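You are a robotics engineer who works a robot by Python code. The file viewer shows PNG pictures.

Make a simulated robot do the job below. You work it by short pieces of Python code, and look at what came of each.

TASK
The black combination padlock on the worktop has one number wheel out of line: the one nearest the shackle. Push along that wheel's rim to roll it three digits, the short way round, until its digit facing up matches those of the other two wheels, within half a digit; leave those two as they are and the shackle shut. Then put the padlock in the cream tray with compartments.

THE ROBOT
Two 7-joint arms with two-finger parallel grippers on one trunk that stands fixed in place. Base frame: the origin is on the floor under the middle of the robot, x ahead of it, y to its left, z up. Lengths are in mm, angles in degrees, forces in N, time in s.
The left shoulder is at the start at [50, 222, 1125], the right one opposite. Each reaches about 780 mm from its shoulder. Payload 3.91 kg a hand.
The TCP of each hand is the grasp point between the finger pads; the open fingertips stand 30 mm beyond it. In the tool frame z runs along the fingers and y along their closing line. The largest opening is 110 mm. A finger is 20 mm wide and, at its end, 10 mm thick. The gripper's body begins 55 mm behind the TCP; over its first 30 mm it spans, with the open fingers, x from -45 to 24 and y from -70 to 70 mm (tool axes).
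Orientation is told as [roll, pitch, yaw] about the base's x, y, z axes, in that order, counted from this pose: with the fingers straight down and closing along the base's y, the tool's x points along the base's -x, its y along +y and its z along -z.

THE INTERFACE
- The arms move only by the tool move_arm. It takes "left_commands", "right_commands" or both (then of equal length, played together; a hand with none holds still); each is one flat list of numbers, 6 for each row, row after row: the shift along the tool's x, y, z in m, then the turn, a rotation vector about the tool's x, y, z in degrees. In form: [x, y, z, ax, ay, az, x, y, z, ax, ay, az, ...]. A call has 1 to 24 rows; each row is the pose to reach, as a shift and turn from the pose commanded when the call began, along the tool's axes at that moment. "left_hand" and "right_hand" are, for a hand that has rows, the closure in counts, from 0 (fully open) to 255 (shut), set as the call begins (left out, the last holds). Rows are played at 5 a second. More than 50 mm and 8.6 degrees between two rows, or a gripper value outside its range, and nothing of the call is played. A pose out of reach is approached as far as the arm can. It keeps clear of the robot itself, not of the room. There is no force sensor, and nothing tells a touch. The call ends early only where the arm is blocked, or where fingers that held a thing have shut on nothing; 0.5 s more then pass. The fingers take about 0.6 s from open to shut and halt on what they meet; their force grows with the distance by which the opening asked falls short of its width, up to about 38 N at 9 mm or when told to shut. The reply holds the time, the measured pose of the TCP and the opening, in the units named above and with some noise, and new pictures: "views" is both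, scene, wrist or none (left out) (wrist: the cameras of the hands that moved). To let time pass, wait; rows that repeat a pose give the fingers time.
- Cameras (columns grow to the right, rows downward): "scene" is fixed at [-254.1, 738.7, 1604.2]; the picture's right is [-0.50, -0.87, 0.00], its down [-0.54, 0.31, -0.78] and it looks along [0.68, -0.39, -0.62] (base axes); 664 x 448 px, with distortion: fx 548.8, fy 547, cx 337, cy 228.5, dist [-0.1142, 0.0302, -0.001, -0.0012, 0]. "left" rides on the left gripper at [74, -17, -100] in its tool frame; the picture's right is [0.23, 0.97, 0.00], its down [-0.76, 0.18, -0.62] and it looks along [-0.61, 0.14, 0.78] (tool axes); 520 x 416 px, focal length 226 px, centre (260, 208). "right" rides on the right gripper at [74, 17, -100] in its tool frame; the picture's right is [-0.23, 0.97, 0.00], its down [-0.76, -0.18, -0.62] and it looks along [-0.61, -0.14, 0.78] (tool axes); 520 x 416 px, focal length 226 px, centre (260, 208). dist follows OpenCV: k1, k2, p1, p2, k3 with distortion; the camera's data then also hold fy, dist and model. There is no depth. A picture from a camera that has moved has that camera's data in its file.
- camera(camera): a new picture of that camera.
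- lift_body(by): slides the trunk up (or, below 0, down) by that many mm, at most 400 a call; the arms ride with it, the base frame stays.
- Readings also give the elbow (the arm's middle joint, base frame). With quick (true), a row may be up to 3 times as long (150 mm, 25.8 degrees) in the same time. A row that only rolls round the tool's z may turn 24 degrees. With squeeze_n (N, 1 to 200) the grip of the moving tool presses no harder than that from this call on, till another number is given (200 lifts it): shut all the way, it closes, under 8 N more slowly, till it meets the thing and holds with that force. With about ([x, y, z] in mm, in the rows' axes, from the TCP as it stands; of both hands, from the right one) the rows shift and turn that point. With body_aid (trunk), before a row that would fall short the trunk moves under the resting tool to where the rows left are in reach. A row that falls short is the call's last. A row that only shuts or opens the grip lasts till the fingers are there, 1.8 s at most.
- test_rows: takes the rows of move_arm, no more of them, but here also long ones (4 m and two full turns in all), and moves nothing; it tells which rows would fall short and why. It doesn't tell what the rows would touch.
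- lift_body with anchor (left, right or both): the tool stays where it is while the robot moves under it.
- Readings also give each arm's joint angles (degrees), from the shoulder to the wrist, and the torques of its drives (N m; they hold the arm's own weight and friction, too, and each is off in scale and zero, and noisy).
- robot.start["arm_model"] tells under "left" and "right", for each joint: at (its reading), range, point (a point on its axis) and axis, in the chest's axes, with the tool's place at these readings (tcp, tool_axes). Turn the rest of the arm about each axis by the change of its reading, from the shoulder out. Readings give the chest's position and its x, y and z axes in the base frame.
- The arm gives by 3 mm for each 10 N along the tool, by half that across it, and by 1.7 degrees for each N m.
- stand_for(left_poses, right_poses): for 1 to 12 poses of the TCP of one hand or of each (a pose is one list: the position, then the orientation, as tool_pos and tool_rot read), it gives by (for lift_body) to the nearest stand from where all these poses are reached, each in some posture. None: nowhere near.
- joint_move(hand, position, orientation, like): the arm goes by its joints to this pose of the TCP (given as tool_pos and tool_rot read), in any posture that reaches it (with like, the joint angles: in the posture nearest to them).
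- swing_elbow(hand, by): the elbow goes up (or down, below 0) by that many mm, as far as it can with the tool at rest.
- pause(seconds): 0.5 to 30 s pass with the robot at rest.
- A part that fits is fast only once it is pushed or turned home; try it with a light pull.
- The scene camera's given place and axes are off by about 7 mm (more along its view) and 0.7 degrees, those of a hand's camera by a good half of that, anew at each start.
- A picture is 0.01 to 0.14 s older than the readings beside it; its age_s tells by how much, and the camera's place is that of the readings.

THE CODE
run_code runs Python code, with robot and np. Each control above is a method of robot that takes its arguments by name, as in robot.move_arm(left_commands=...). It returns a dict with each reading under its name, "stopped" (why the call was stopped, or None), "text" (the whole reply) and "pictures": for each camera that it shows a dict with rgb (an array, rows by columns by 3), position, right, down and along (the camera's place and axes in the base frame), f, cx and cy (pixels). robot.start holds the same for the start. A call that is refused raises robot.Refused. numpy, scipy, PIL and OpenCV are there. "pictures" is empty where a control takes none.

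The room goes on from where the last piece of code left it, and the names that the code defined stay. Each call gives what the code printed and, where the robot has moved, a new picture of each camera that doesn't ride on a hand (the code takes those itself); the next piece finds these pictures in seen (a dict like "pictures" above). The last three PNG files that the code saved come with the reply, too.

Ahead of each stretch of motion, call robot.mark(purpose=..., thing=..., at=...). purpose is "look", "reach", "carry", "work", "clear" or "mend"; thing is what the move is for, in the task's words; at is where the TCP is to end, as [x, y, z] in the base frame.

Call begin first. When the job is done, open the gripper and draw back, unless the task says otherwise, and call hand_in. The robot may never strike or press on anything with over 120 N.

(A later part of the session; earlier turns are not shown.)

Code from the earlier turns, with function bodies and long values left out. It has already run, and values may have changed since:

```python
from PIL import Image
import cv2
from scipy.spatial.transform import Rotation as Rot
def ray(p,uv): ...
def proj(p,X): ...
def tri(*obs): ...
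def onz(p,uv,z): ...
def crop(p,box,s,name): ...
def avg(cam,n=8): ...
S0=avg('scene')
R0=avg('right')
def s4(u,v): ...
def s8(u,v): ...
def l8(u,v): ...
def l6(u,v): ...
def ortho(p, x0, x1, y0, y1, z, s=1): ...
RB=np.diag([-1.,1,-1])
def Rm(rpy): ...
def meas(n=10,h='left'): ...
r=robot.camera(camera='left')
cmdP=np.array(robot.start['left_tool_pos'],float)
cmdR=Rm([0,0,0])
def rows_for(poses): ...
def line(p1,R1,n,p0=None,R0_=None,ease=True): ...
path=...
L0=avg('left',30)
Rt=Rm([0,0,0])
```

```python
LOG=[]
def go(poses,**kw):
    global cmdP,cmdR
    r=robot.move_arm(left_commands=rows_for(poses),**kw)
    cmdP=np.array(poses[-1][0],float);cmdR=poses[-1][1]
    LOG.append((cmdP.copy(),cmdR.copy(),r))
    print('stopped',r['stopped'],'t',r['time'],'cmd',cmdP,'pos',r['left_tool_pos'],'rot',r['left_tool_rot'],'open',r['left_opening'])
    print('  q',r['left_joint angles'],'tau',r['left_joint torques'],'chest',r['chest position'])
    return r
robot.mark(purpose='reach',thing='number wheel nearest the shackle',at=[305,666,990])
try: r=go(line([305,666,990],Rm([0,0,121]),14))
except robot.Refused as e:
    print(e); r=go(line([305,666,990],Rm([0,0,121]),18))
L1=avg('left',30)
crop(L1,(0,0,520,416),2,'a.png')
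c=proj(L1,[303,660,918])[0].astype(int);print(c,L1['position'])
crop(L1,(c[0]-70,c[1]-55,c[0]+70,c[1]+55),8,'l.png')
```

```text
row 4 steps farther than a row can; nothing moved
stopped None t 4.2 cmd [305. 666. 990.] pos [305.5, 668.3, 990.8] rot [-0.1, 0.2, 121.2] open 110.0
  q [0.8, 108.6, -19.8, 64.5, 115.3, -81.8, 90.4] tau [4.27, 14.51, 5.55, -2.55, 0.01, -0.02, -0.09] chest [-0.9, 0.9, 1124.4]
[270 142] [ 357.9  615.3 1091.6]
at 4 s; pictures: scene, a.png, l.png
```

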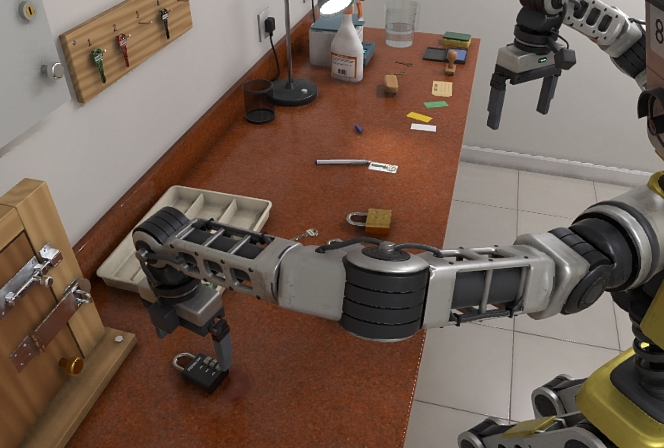

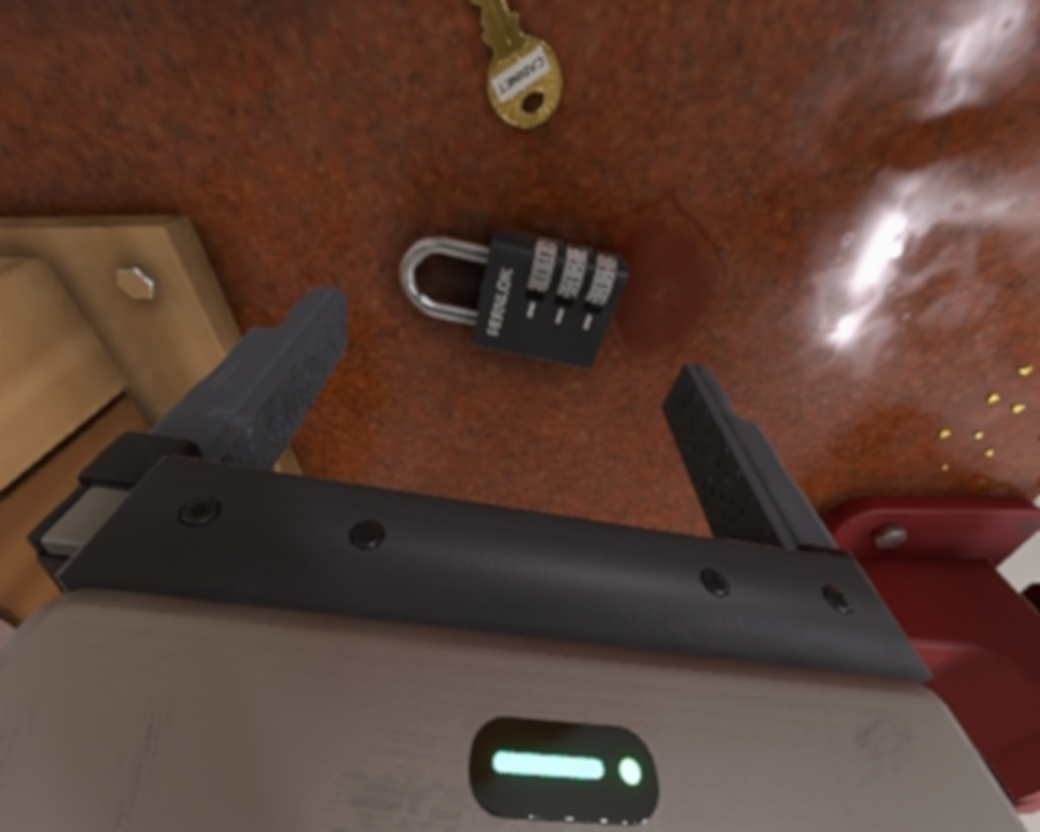

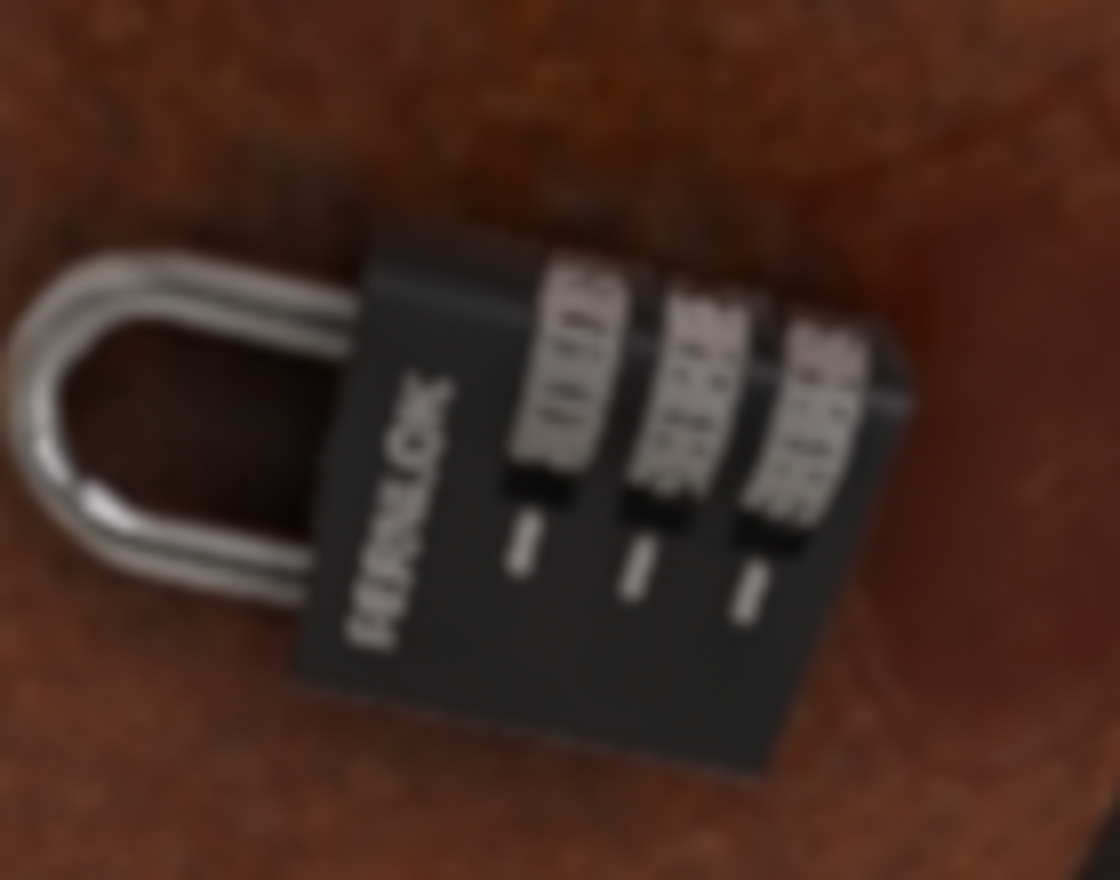

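```python
import time
t=time.time();L1=avg('left',120);print(time.time()-t)
def wiener(g,sig,k):
    g=np.pad(g,16,mode='reflect')
    fy=np.fft.fftfreq(g.shape[0])[:,None];fx=np.fft.fftfreq(g.shape[1])[None]
    H=np.exp(-2*np.pi**2*sig**2*(fx**2+fy**2))
    return np.real(np.fft.ifft2(np.fft.fft2(g)*H/(H*H+k)))[16:-16,16:-16]
def gray(p): return p['rgb']@np.array([.299,.587,.114])
def show(p,box,s=12,pars=((0.8,.003),(1.0,.003),(1.0,.0005),(1.2,.001)),name='a.png',gain=1.5):
    T=[]
    for sig,k in pars:
        g=wiener(gray(p),sig,k)[box[1]:box[3],box[0]:box[2]]
        g=cv2.resize(g,None,fx=s,fy=s,interpolation=cv2.INTER_LANCZOS4)
        T.append(np.rot90(g,-1))
    im=np.vstack([np.hstack(T[:2]),np.hstack(T[2:])]) if len(T)==4 else np.hstack(T)
    Image.fromarray(np.clip(im*gain,0,255).astype(np.uint8)).save(name)
show(L1,(240,112,315,172),8)
```

```text
37.23615860939026
at 4 s; pictures: a.png
```

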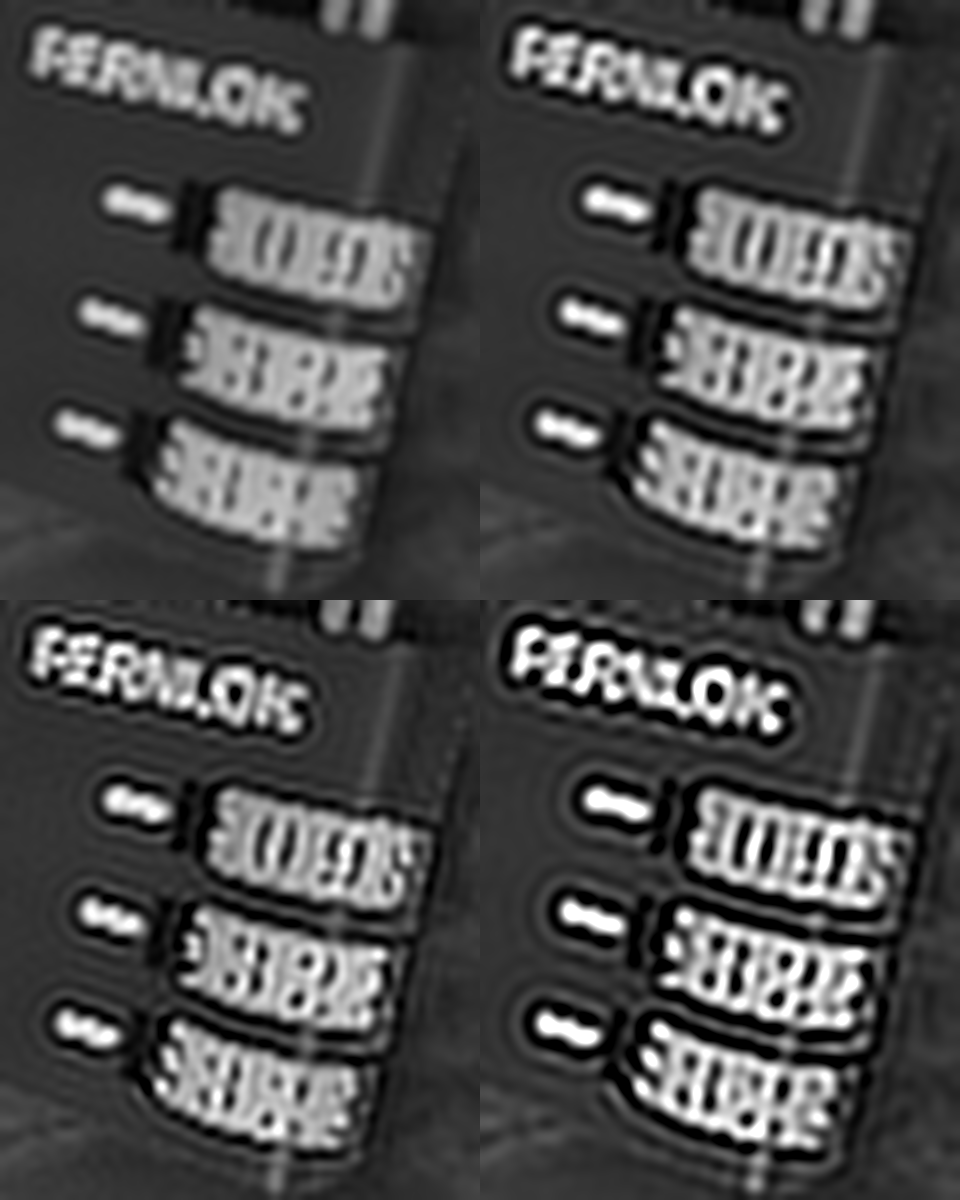

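```python
crop(L1,(130,130,200,200),12,'a.png');crop(L1,(315,170,385,240),12,'l.png')
def centroid(p,uv,r=3):
    g=gray(p);u,v=uv
    for it in range(5):
        U,V=np.meshgrid(np.arange(int(u)-r-2,int(u)+r+3),np.arange(int(v)-r-2,int(v)+r+3))
        w=g[V,U].copy();m=((U-u)**2+(V-v)**2<=r*r);w=np.clip(w-(0.35*w[m].max()+0.65*np.percentile(w[m],15)),0,None)*m
        u,v=(w*U).sum()/w.sum(),(w*V).sum()/w.sum()
    return np.array([u,v])
def c8(u,v): return (200+(u+.5)/8-.5,87+(v+.5)/8-.5)
M0=[centroid(L0,l8(*q),4) for q in [(746,408),(756,335),(766,262)]]
M1=[centroid(L1,c8(*q),6) for q in [(524,542),(637,568),(751,592)]]
MS=[centroid(S0,s8(*q),3) for q in [(410,378),(456,404),(508,430)]]
print(M0,M1,MS)
for a,b in zip(M0,M1): print(tri((L0,a),(L1,b)))
print(tri((L0,(435.5,154)),(L1,(67.5,141))))
print(tri((L0,l8(336,580)),(L1,(266,51))))
Rr=Rm(r['left_tool_rot'])
print(Rr.T@(L1['position']-r['left_tool_pos']),cmdR.T@(L1['position']-cmdP))
np.set_printoptions(precision=4)
print(cmdR.T@np.c_[L1['right'],L1['down'],L1['along']]);print(RB.T@np.c_[L0['right'],L0['down'],L0['along']])
np.set_printoptions(precision=2)
```

```text
[array([433.13,  70.44]), array([434.33,  61.6 ]), array([435.58,  52.35])] [array([265.07, 154.48]), array([279.32, 157.6 ]), array([293.33, 160.61])] [array([200.74, 366.69]), array([206.44, 370.2 ]), array([212.92, 373.09])]
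(array([301.44, 667.54, 920.2 ]), [2.6, 2.6])
(array([291.24, 661.22, 920.49]), [2.6, 2.6])
(array([281.01, 654.94, 920.64]), [2.5, 2.5])
(array([432.47, 805.97, 877.61]), [1.8, 1.8])
(array([348.49, 620.38, 892.16]), [2.1, 2.1])
[  72.83  -17.54 -100.52] [  70.7   -19.23 -101.6 ]
[[ 0.2314 -0.7634 -0.603 ]
 [ 0.9728  0.1822  0.1428]
 [ 0.0008 -0.6198  0.7849]]
[[ 0.2281 -0.7615 -0.6067]
 [ 0.9737  0.1799  0.1402]
 [ 0.0024 -0.6227  0.7825]]
at 4 s; pictures: a.png, l.png
```

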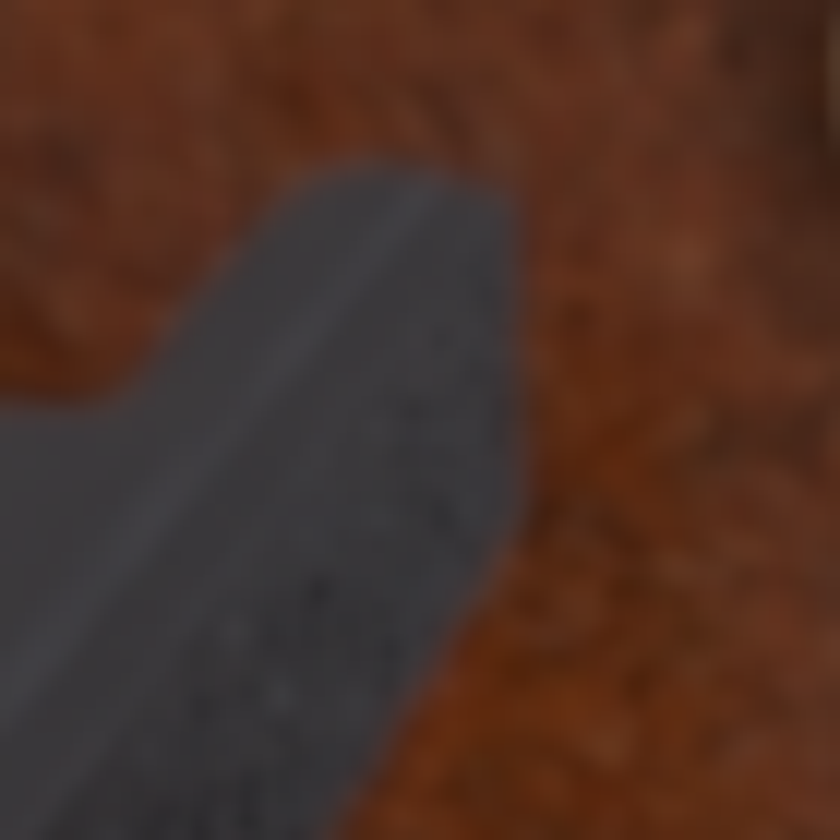

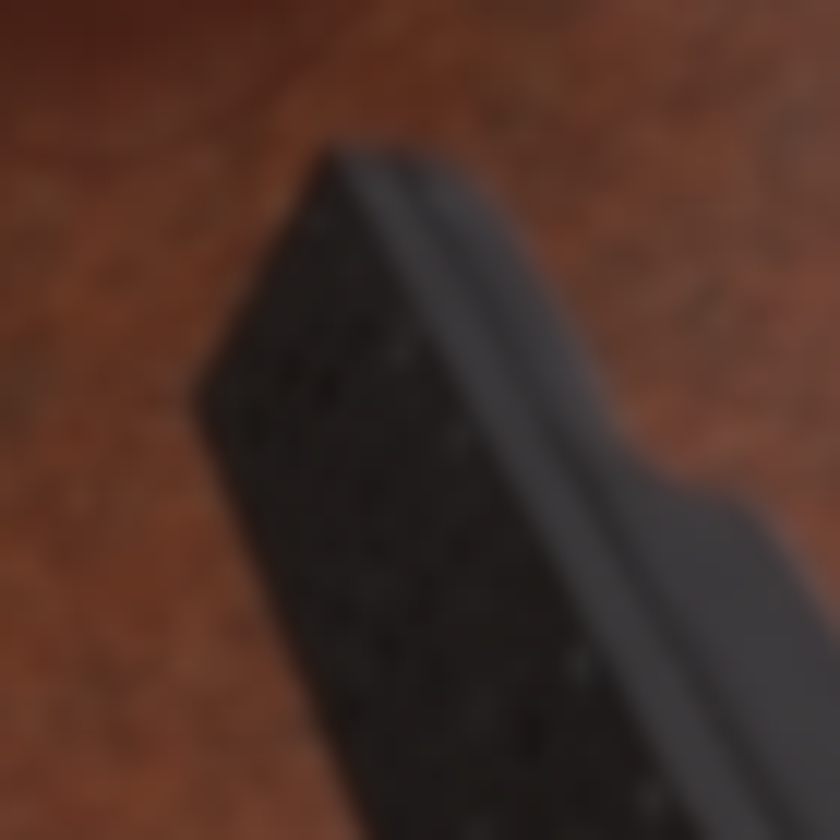

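```python
from scipy.optimize import least_squares
al=np.array([-0.6067,0.1402,0.7825]);al/=np.linalg.norm(al);ri=np.cross(al,[0,0,1.]);ri/=np.linalg.norm(ri);dn=np.cross(al,ri)
Cn=np.c_[ri,dn,al];tn=np.array([74,-17,-100.]);print(Cn)
def pin(C,t,X,f=225.5):
    c=(np.atleast_2d(X)-t)@C
    return np.c_[259.5+f*c[:,0]/c[:,2],207.5+f*c[:,1]/c[:,2]]
FC=np.array([[172.3,146.0],[173.4,172.3],[341.6,181.3],[330.3,203.0]])
def toolpose(p,r,cP,cR):
    Cw=np.c_[p['right'],p['down'],p['along']];Rc=Rot.from_matrix(Cw@Cn.T).as_matrix();pc=p['position']-Rc@tn
    print('cam-derived',pc,Rot.from_matrix(Rc@RB).as_euler('xyz',degrees=True),'read',r['left_tool_pos'],r['left_tool_rot'],'cmd',cP)
    return pc,Rc
am=robot.start['arm_model']['left']
def fk(r):
    T=np.eye(4)
    for q,a0,pt,ax in zip(r['left_joint angles'],am['at'],am['point'],am['axis']):
        Rj=Rot.from_rotvec(np.array(ax)*np.radians(q-a0)).as_matrix();Tj=np.eye(4);Tj[:3,:3]=Rj;Tj[:3,3]=np.array(pt)-Rj@pt;T=T@Tj
    return T[:3,:3]@am['tcp']+T[:3,3]+[0,0,1125],Rot.from_matrix(T[:3,:3]@np.array(am['tool_axes']).T@RB).as_euler('xyz',degrees=True)
print(fk(robot.start),fk(r))
T0=toolpose(L0,robot.start,None,None);T1=toolpose(L1,r,cmdP,cmdR)
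r1=r
```

```text
[[ 0.23 -0.76 -0.61]
 [ 0.97  0.18  0.14]
 [-0.   -0.62  0.78]]
(array([ 387.69,  413.23, 1220.87]), array([0.06, 0.  , 0.01])) (array([305.15, 667.88, 991.7 ]), array([ -0.12,   0.17, 121.12]))
cam-derived [ 388.6   414.09 1221.4 ] [-0.13 -0.03  0.17] read [387.4, 412.2, 1222.0] [0.1, 0.0, 0.0] cmd None
cam-derived [305.19 669.42 991.31] [ -0.09   0.2  121.37] read [305.5, 668.3, 990.8] [-0.1, 0.2, 121.2] cmd [305. 666. 990.]
at 4 s; pictures: none, as the robot has not moved
```

```python
def tp(p,r):
    Cw=np.c_[p['right'],p['down'],p['along']];Rc=Rot.from_matrix(Cw@Cn.T).as_matrix();pc=p['position']-Rc@tn
    return (0.5*pc+0.5*np.array(r['left_tool_pos']),Rm(r['left_tool_rot']))
VIEWS=[(tp(L0,robot.start),dict(m0=M0[0],m1=M0[1],m2=M0[2],key=l8(336,580),bolt=(435.0,153.8))),
       (tp(L1,r1),dict(m0=M1[0],m1=M1[1],m2=M1[2],key=(266,51),bolt=(67.5,141)))]
def BA(VIEWS,extraF=[]):
    names=['key','bolt'];nv=len(VIEWS)
    def un(x):
        C=Rot.from_rotvec(x[3:6],degrees=True).as_matrix()@Cn;t=tn+x[:3]
        a=np.array([np.cos(np.radians(x[10])),np.sin(np.radians(x[10])),0])
        pts={'m%d'%i:x[7:10]-i*x[11]*a for i in range(3)};pts['key']=x[12:15];pts['bolt']=x[15:18]
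        poses=[(v[0][0]+x[18+6*i:21+6*i],Rot.from_rotvec(x[21+6*i:24+6*i],degrees=True).as_matrix()@v[0][1]) for i,v in enumerate(VIEWS)]
        return C,t,pts,poses
    def res(x):
        C,t,pts,poses=un(x);h=x[6]
        o=[x[:3]/2.5,x[3:6]/0.3,[(h-9.7)/0.7],(pin(C,t,np.array([[h,-55,30],[-h,-55,30],[h,55,30],[-h,55,30]]))-FC).ravel()/0.5]
        for X,uv in extraF: o.append((pin(C,t,np.array([h*X[0],X[1],X[2]]))[0]-uv)/0.5)
        for i,(v,(p,R)) in enumerate(zip(VIEWS,poses)):
            o+= [x[18+6*i:21+6*i]/0.8,x[21+6*i:24+6*i]/0.12]
            for k,uv in v[1].items(): o.append((pin(C,t,R.T@(pts[k]-p))[0]-uv)/(0.2 if k[0]=='m' else 0.7))
        return np.concatenate(o)
    x0=np.r_[np.zeros(6),9.5,301,666,920,31,12,348,620,900,420,765,920,np.zeros(6*nv)]
    s=least_squares(res,x0);sd=np.sqrt(np.diag(np.linalg.inv(s.jac.T@s.jac)))
    print('cost',s.cost);print(s.x[:18]);print(sd[:18]);print(s.x[18:].reshape(-1,6));print('finger res',s.fun[7:15]*.5)
    return un(s.x)
Ch,th,pts,poses=BA(VIEWS)
def fixcam(p,pose):
    q=dict(p);Cw=pose[1]@Ch;q['right'],q['down'],q['along']=Cw.T;q['position']=pose[0]+pose[1]@th;q['cx']=259.5;q['cy']=207.5;return q
L1f=fixcam(L1,poses[1]);L0f=fixcam(L0,poses[0])
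av=pts['m0']-pts['m2'];av/=np.linalg.norm(av);wv=np.array([av[1],-av[0],0]);O=pts['m0'].copy();zv=np.array([0,0,1.])
def lk(X): d=np.array(X)-O;return np.array([d@av,d@wv,d[2]])
def W(a,w,z): return O+a*av+w*wv+z*zv
for n,q,z in [('c1',(290,690),-2),('c2',(770,780),-2),('c3',(912,405),-1),('c4',(365,280),-1),('shk',(5,430),-10),('slot',(530,510),0),('wheel start',(545,470),1.5)]:
    print(n,lk(onz(L1f,c8(*q),O[2]+z)))
```

```text
cost 1.9132951177462687
[  0.64   0.1    0.71  -0.03   0.19  -0.09   9.28 300.64 666.62 922.24
  31.09  11.91 347.26 618.7  899.06 420.01 771.52 915.02]
[ 0.56  0.6   0.47  0.17  0.21  0.17  0.18  0.93  1.16  2.19  0.53  0.15
  0.85  0.98  3.35  5.18 13.69 15.09]
[[-0.25  0.07  0.01  0.01  0.03  0.03]
 [ 0.25 -0.07 -0.01 -0.   -0.   -0.  ]]
finger res [ 0.5  -0.05 -0.45  0.16  0.06  0.06 -0.16 -0.12]
c1 [ 20.01 -22.99  -2.  ]
c2 [-33.73 -22.03  -2.  ]
c3 [-32.92  21.83  -1.  ]
c4 [20.38 21.38 -1.  ]
shk [ 53.14  -4.53 -10.  ]
slot [0.26 3.54 0.  ]
wheel start [0.05 8.49 1.5 ]
at 4 s; pictures: none, as the robot has not moved
```

```python
Rw=Rm([0,0,121]);off=np.array([0.3,2.3,1.0])  # reading minus command
tgt=W(5,0,0)-off;tgt[2]=963
robot.mark(purpose='reach',thing='number wheel nearest the shackle',at=[float(x) for x in tgt])
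r2=go(line(tgt,Rw,4),left_hand=255)
L2=avg('left',80);S2=avg('scene',20)
crop(L2,(190,105,350,225),7,'l.png');crop(S2,(150,310,270,410),8,'r.png')
show(L2,(255,135,335,195),8)
```

```text
stopped None t 5.5 cmd [304.62 666.91 963.  ] pos [305.5, 668.3, 962.2] rot [0.0, 0.2, 121.2] open 0.0
  q [0.8, 106.1, -21.5, 65.5, 113.7, -78.8, 91.2] tau [4.62, 15.34, 5.6, -2.11, -0.07, 0.09, -0.02] chest [-1.0, 0.9, 1124.4]
at 5 s; pictures: scene, l.png, r.png, a.png
```

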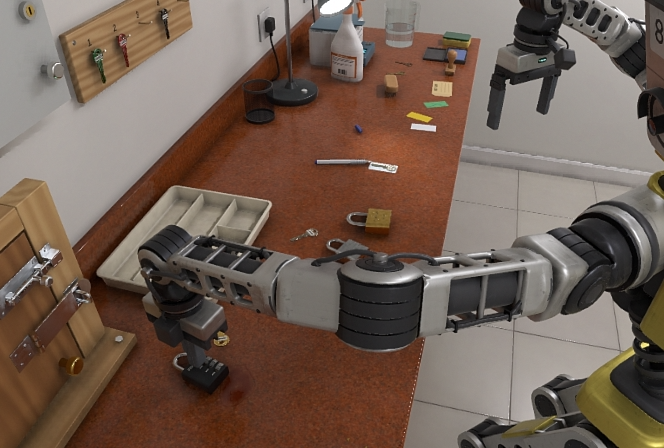

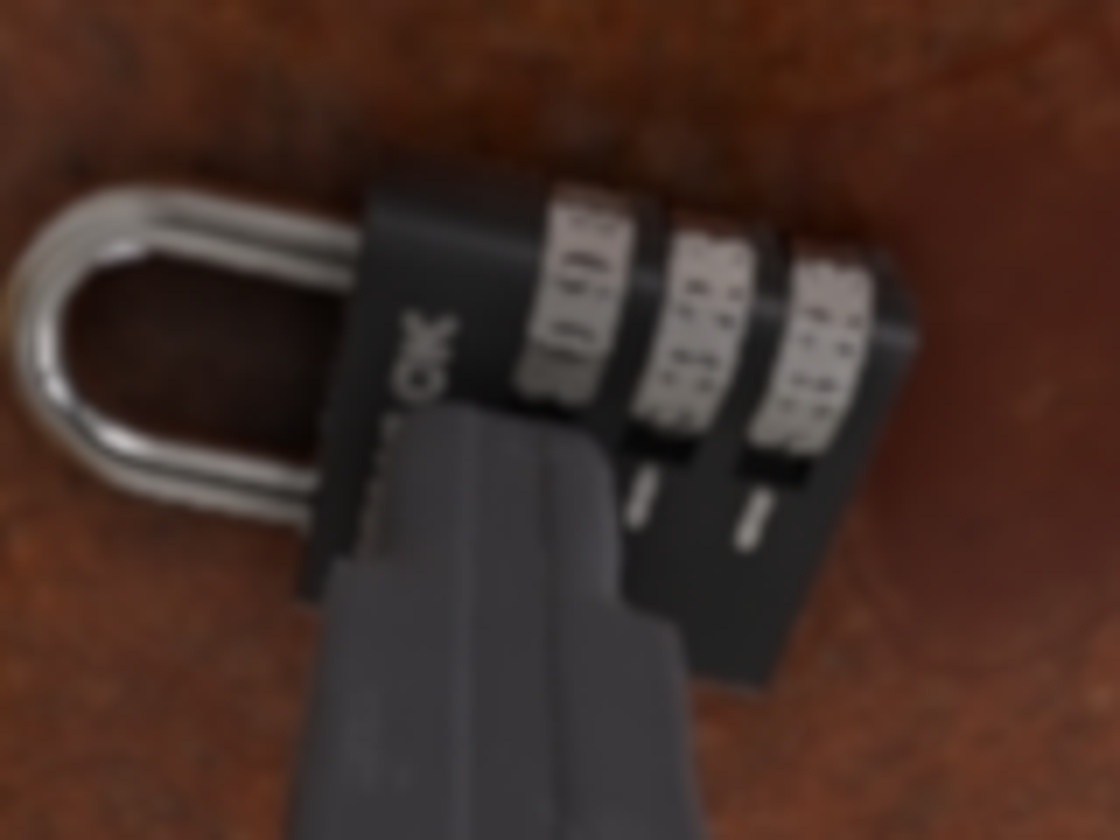

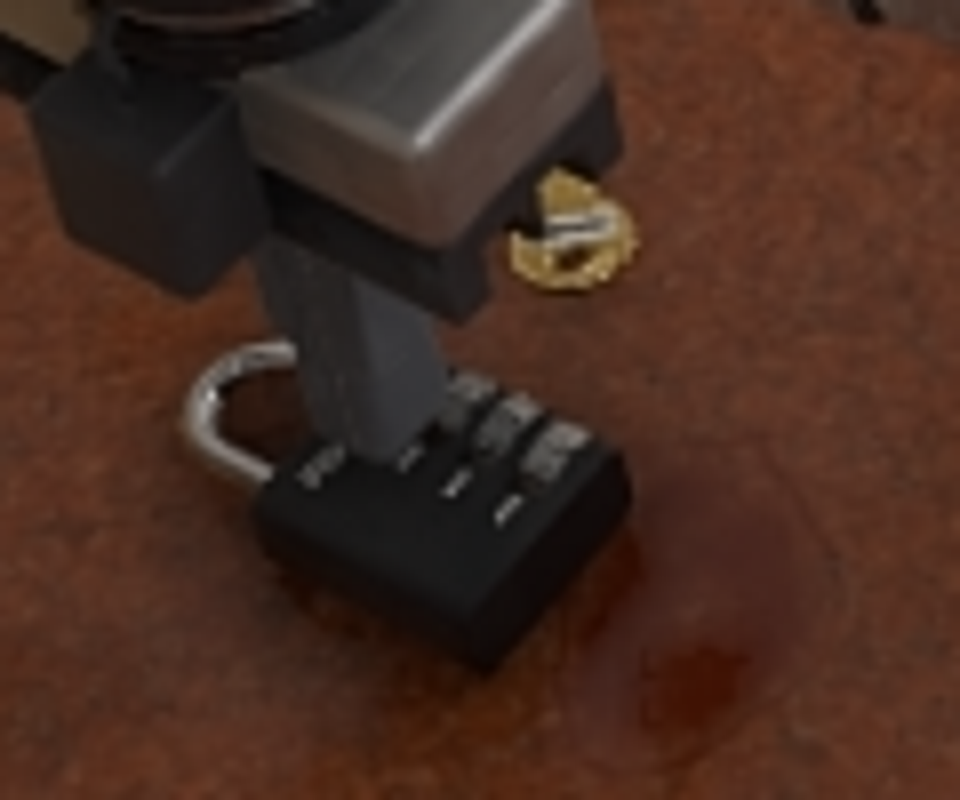

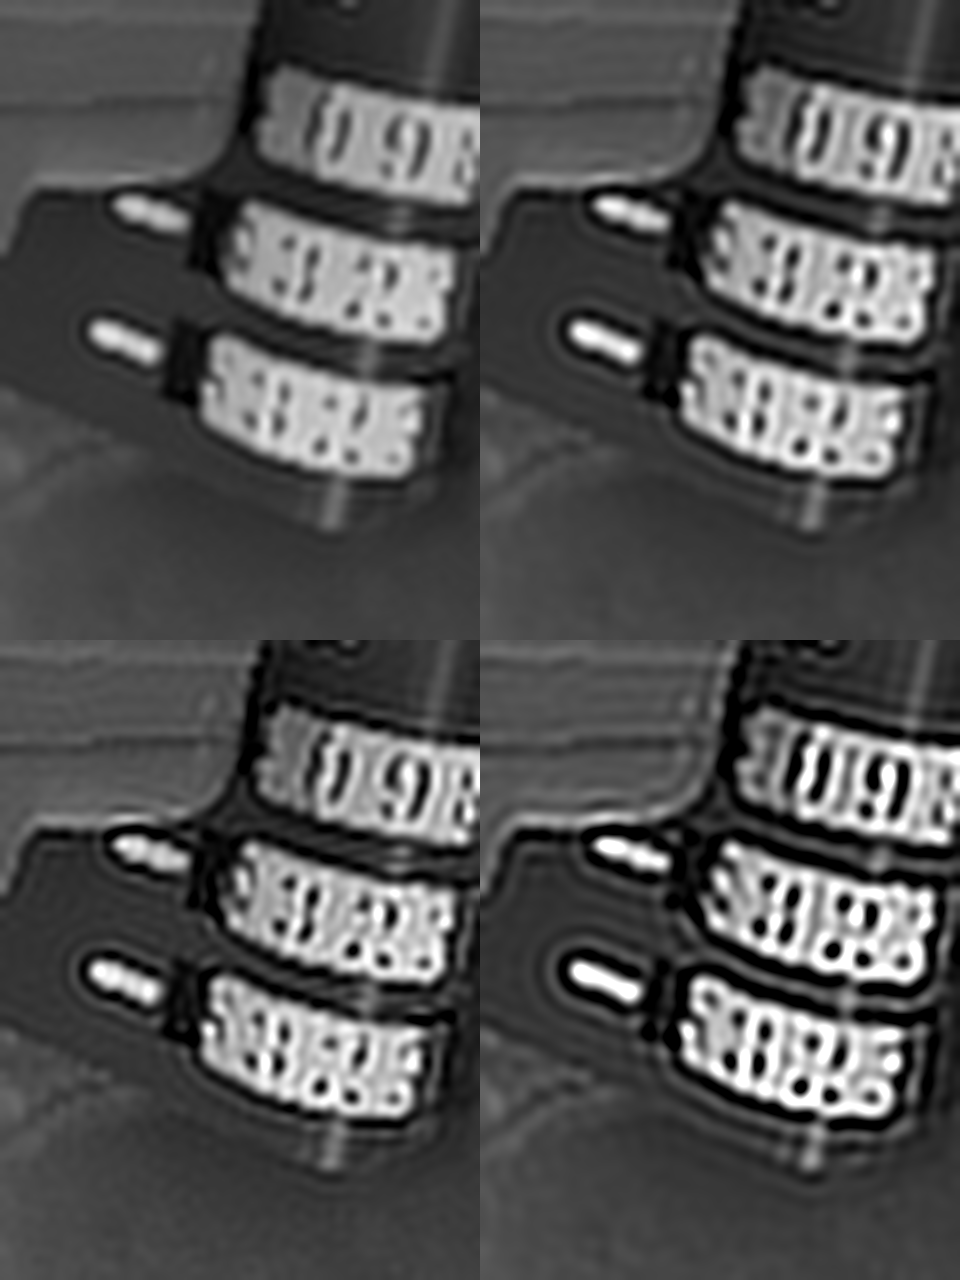

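```python
def c7(u,v): return (190+(u+.5)/7-.5,105+(v+.5)/7-.5)
M2=[centroid(L2,c7(642,495),6),centroid(L2,c7(755,520),6)];print(M2)
crop(L2,(0,0,520,416),2,'a.png')
VIEWS.append((tp(L2,r2),dict(m1=M2[0],m2=M2[1])))
print(VIEWS[-1][0][0],fk(r2))
Ch,th,pts,poses=BA(VIEWS)
L2f=fixcam(L2,poses[2]);L1f=fixcam(L1,poses[1]);L0f=fixcam(L0,poses[0])
av=pts['m0']-pts['m2'];av/=np.linalg.norm(av);wv=np.array([av[1],-av[0],0]);O=pts['m0'].copy()
from PIL import ImageDraw
def over(p,box,s,curves,name,gain=1.0,sharp=False):
    rgb=p['rgb']
    if sharp: rgb=np.dstack([wiener(gray(p),0.8,.003)]*3)
    rgb=255*(np.clip(rgb/255,0,1))**(1/gain)
    im=Image.fromarray(rgb.astype(np.uint8)).crop(box);im=im.resize((im.width*s,im.height*s),Image.BICUBIC);d=ImageDraw.Draw(im)
    for X,col in curves:
        uv=(proj(p,np.array(X,float))-box[:2]+.5)*s
        if len(uv)==1: d.ellipse([uv[0,0]-2,uv[0,1]-2,uv[0,0]+2,uv[0,1]+2],fill=col)
        else: d.line([tuple(q) for q in uv],fill=col,width=1)
    im.save(name)
def scfix(S):
    q=dict(S);e=np.mean(np.array(MS)-proj(S0,np.array([pts['m%d'%i] for i in range(3)])),0);q['cx']=S['cx']+e[0];q['cy']=S['cy']+e[1];return q
def lockcurves(wc=14,zc=-8,rr=11,hw=4):
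    cs=[]
    for i in range(3):
        for s_ in(-hw,hw): cs.append(([W(-12*i+s_,wc+rr*np.sin(t),zc+rr*np.cos(t)) for t in np.radians(np.arange(-50,131,6))],'lime'))
        for t in np.radians([-36,0,36,72]): cs.append(([W(-12*i,wc+rr*np.sin(t),zc+rr*np.cos(t))],'red'))
    for z in (0,-21): cs.append(([W(a,w,z) for a,w in [(20,-23),(20,23),(-33.5,23),(-33.5,-23),(20,-23)]],'cyan'))
    return cs
def fing(pose,g=0):
    p,R=pose;cs=[]
    for s_ in(-1,1):
        cs.append(([p+R@np.array([x,s_*(g+y),30]) for x,y in[(10,0),(10,10),(-10,10),(-10,0),(10,0)]],'yellow'))
        for x in(-10,10): cs.append(([p+R@np.array([x,s_*(g+10),z]) for z in(30,5)],'yellow'))
    return cs
over(L2f,(225,120,330,210),10,lockcurves()+fing(poses[2]),'l.png',1.6,True)
over(scfix(S2),(170,335,240,400),14,lockcurves()+fing(poses[2]),'r.png',1.8)
print(lk(poses[2][0]))
```

```text
[array([280.28, 175.9 ]), array([297.14, 178.91])]
[304.82 668.23 962.36] (array([304.61, 667.98, 962.87]), array([ -0.04,   0.09, 121.24]))
cost 5.857931622067793
[  0.69   0.07   0.75  -0.06   0.17  -0.08   9.28 301.02 666.46 923.38
  31.45  11.96 347.39 618.64 900.07 420.65 773.02 913.74]
[ 0.56  0.59  0.47  0.16  0.2   0.17  0.18  0.86  0.97  1.99  0.48  0.15
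  0.73  0.83  3.24  5.23 13.9  15.3 ]
[[-0.18  0.18  0.07  0.03  0.02  0.02]
 [ 0.35 -0.13  0.39 -0.   -0.01  0.02]
 [-0.17 -0.05 -0.47 -0.    0.   -0.02]]
finger res [ 0.47 -0.02 -0.46  0.19  0.06  0.03 -0.16 -0.15]
[ 4.    0.43 38.51]
at 5 s; pictures: a.png, l.png, r.png
```

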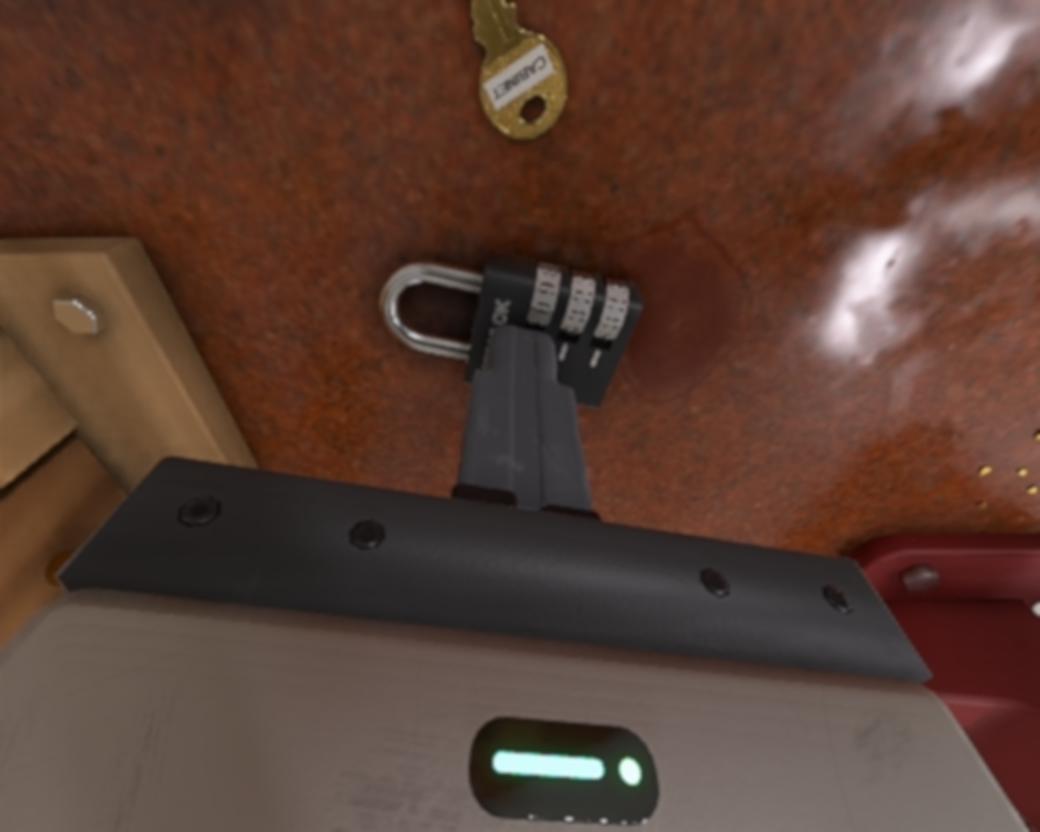

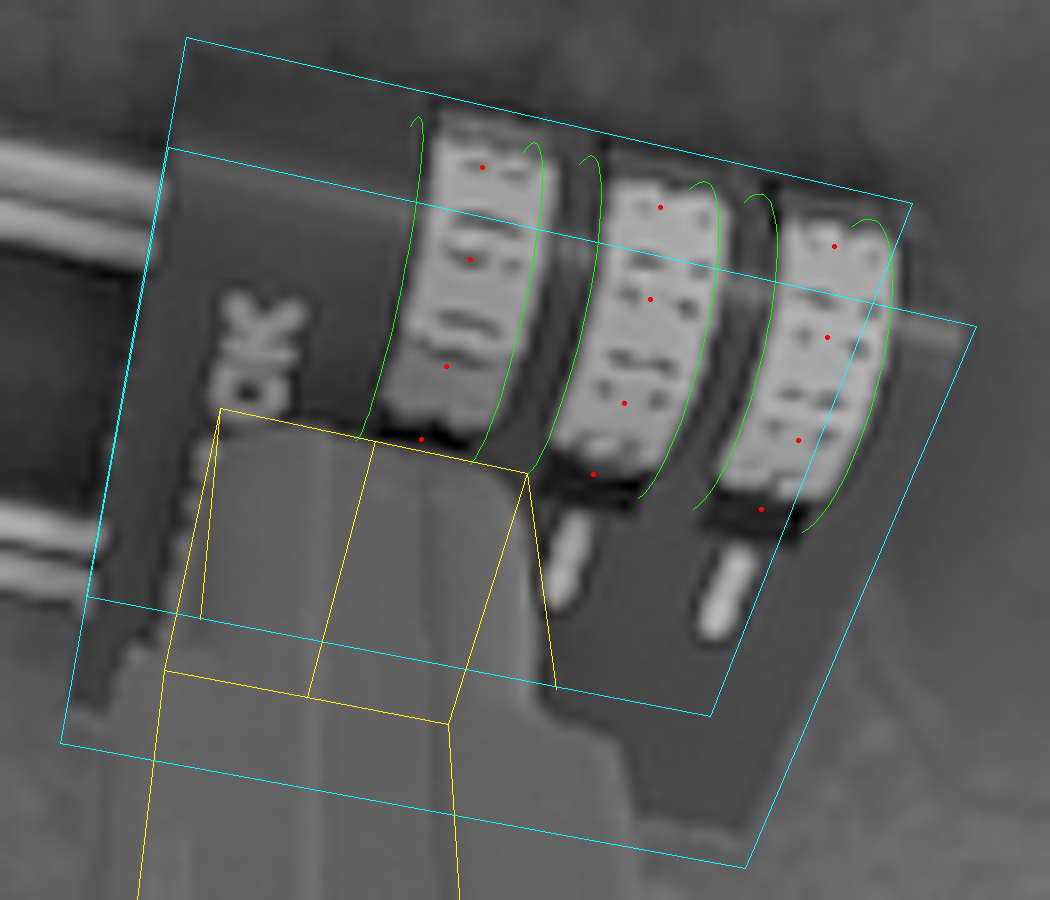

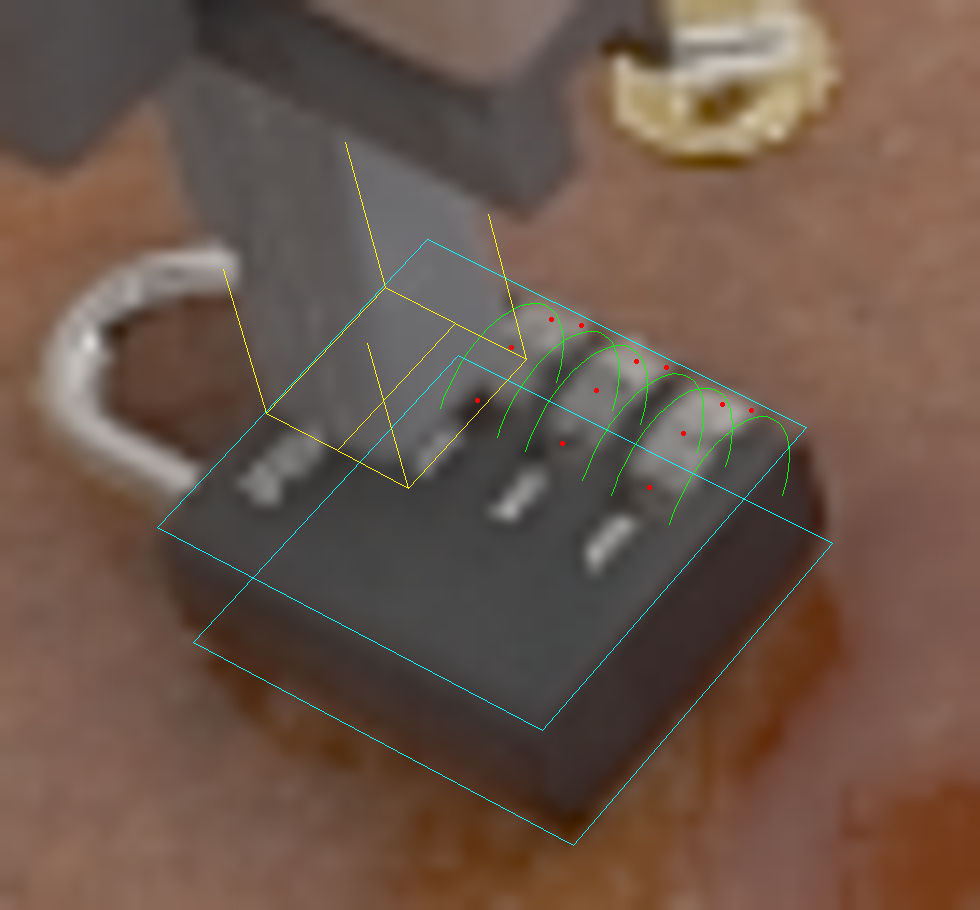

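```python
def step(da,dw,dz,n=2,**kw): return go(line(cmdP+da*av+dw*wv+dz*zv,cmdR,n,ease=False),**kw)
robot.mark(purpose='reach',thing='number wheel nearest the shackle',at=[float(x) for x in cmdP+7.5*wv-7*zv])
r3=step(0.3,7.5,-7,2)
L3=avg('left',40);S3=avg('scene',20)
# tool pose relative to the padlock/worktop, by aligning the worktop's grain with view 2
from scipy.ndimage import gaussian_filter,map_coordinates
ZT=900.
def hp(p): g=np.log(gray(p)+5);return gaussian_filter(g,0.8)-gaussian_filter(g,4)
U,V=np.meshgrid(np.arange(40,400,2),np.arange(15,230,2));mk=((V<105)|((U>345)&(V<225)))&~((U>225)&(U<300)&(V<80))
GX=np.array([onz(L2f,(u,v),ZT) for u,v in zip(U[mk],V[mk])]);G2=hp(L2)[V[mk],U[mk]]
def track(p,guess,R=None):
    H=hp(p);R=poses[2][1] if R is None else R
    def pose(x): return (guess+x[:3],Rot.from_rotvec(x[3:],degrees=True).as_matrix()@R)
    def res(x):
        P_,R_=pose(x);uv=pin(Ch,th,(GX-P_)@R_);return np.r_[map_coordinates(H,[uv[:,1],uv[:,0]],order=1,mode='nearest')-G2,x[3:]*0.05]
    best=min(([dx,dy,dz,0,0,0] for dx in(-2,-1,0,1,2) for dy in(-2,-1,0,1,2) for dz in(-2,0,2)),key=lambda x:(res(np.array(x,float))**2).sum())
    s=least_squares(res,np.array(best,float),loss='soft_l1',f_scale=.02);P_,R_=pose(s.x)
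    print('tracked',lk(P_),'drot',s.x[3:],'res',s.fun.std()/G2.std());return P_,R_
cmd2=LOG[1][0]
def guess(): return poses[2][0]+cmdP-cmd2
print('expected',lk(guess()));ps3=track(L3,guess())
def look(L,S,ps):
    Lf=fixcam(L,ps);c=proj(Lf,W(-8,12,0))[0].astype(int)
    over(Lf,(c[0]-55,c[1]-40,c[0]+55,c[1]+45),10,[([pts['m%d'%i]],'red') for i in range(3)],'l.png',1.3,True)
    over(scfix(S),(170,335,240,400),14,fing(ps)+[([pts['m%d'%i]],'red') for i in range(3)],'r.png',1.8)
look(L3,S3,ps3)
```

```text
stopped None t 6.2 cmd [308.79 660.66 956.  ] pos [309.2, 661.0, 955.1] rot [0.0, 0.2, 121.2] open 0.0
  q [0.3, 105.7, -21.2, 67.1, 113.2, -77.8, 92.9] tau [4.86, 14.57, 5.44, -2.04, -0.15, 0.14, 0.02] chest [-0.9, 0.9, 1124.4]
expected [ 4.3   7.93 31.51]
tracked [ 4.06  8.27 31.5 ] drot [-0.01  0.01  0.03] res 0.15087532898028283
at 6 s; pictures: scene, l.png, r.png
```

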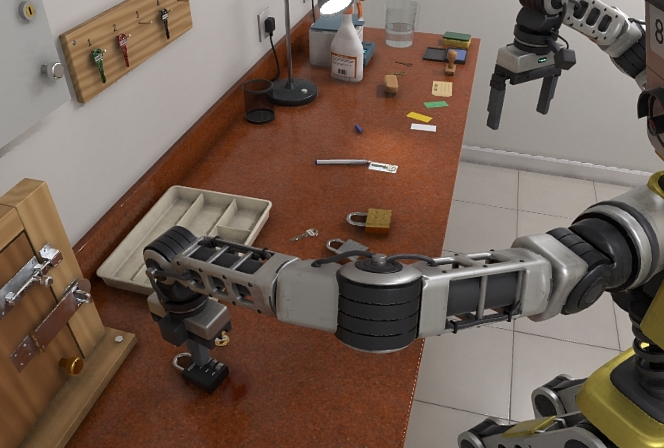

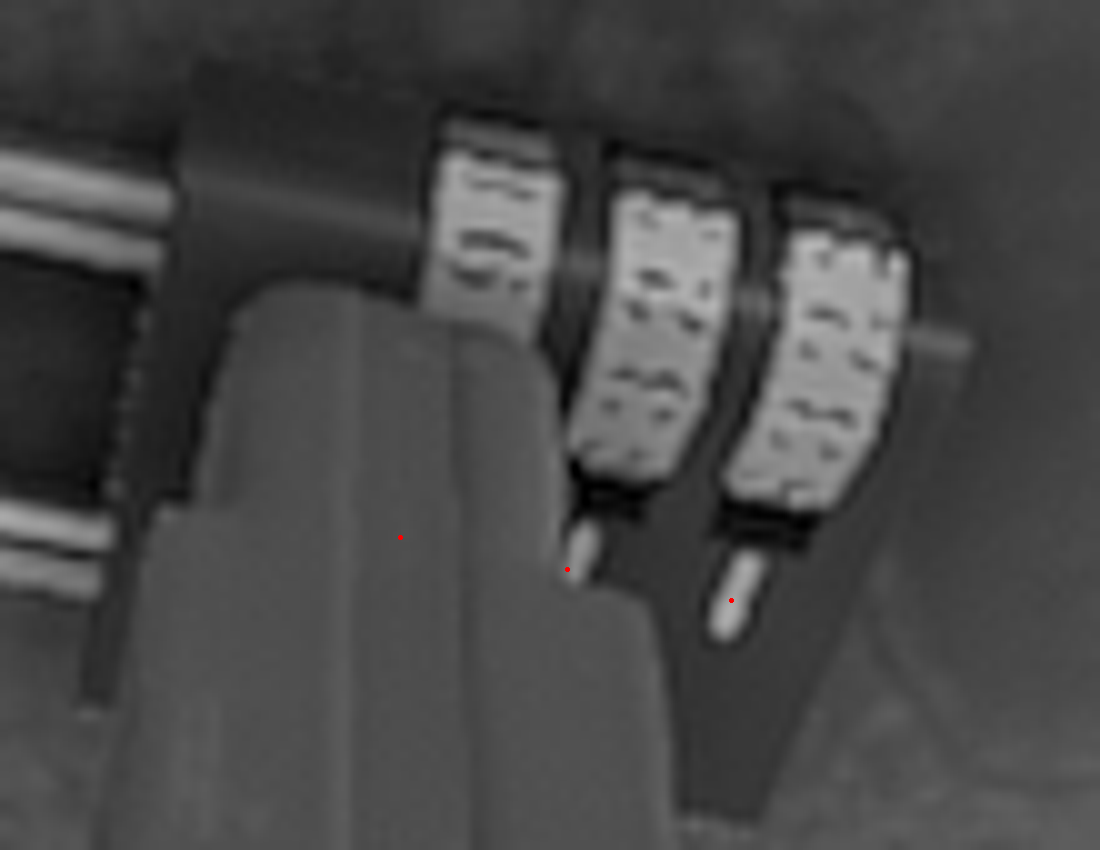

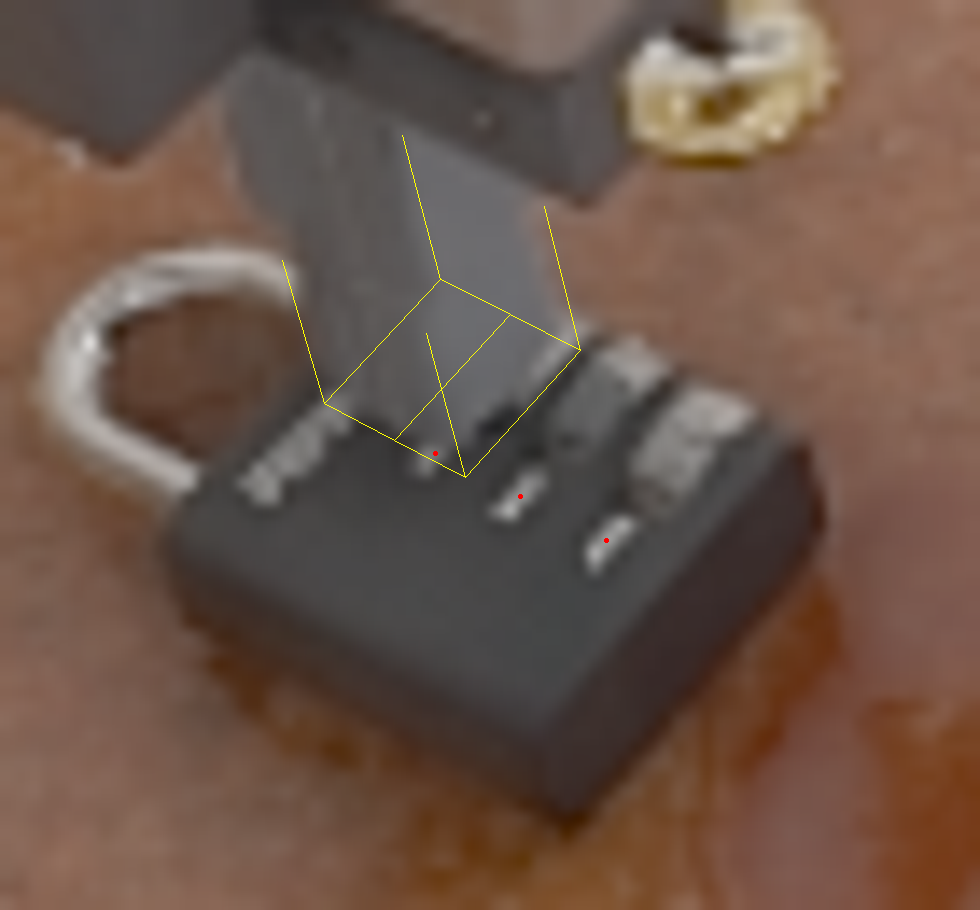

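```python
robot.mark(purpose='work',thing='number wheel nearest the shackle',at=[float(x) for x in cmdP-0.7*wv-2.5*zv])
r4=step(0,-0.7,-2.5,1)
L4=avg('left',30);S4=avg('scene',12)
print('expected',lk(guess()));ps4=track(L4,guess());look(L4,S4,ps4)
```

```text
stopped None t 6.6 cmd [308.43 661.26 953.5 ] pos [308.7, 661.4, 955.0] rot [-0.2, 0.2, 121.3] open 0.0
  q [0.7, 105.7, -21.7, 67.2, 113.3, -77.6, 92.7] tau [4.41, 13.35, 4.18, -1.56, -0.3, -0.01, -0.06] chest [-1.0, 0.6, 1124.4]
expected [ 4.3   7.23 29.01]
tracked [ 3.87  7.65 31.45] drot [ 0.04 -0.14  0.05] res 0.14475388929225133
at 7 s; pictures: scene, l.png, r.png
```

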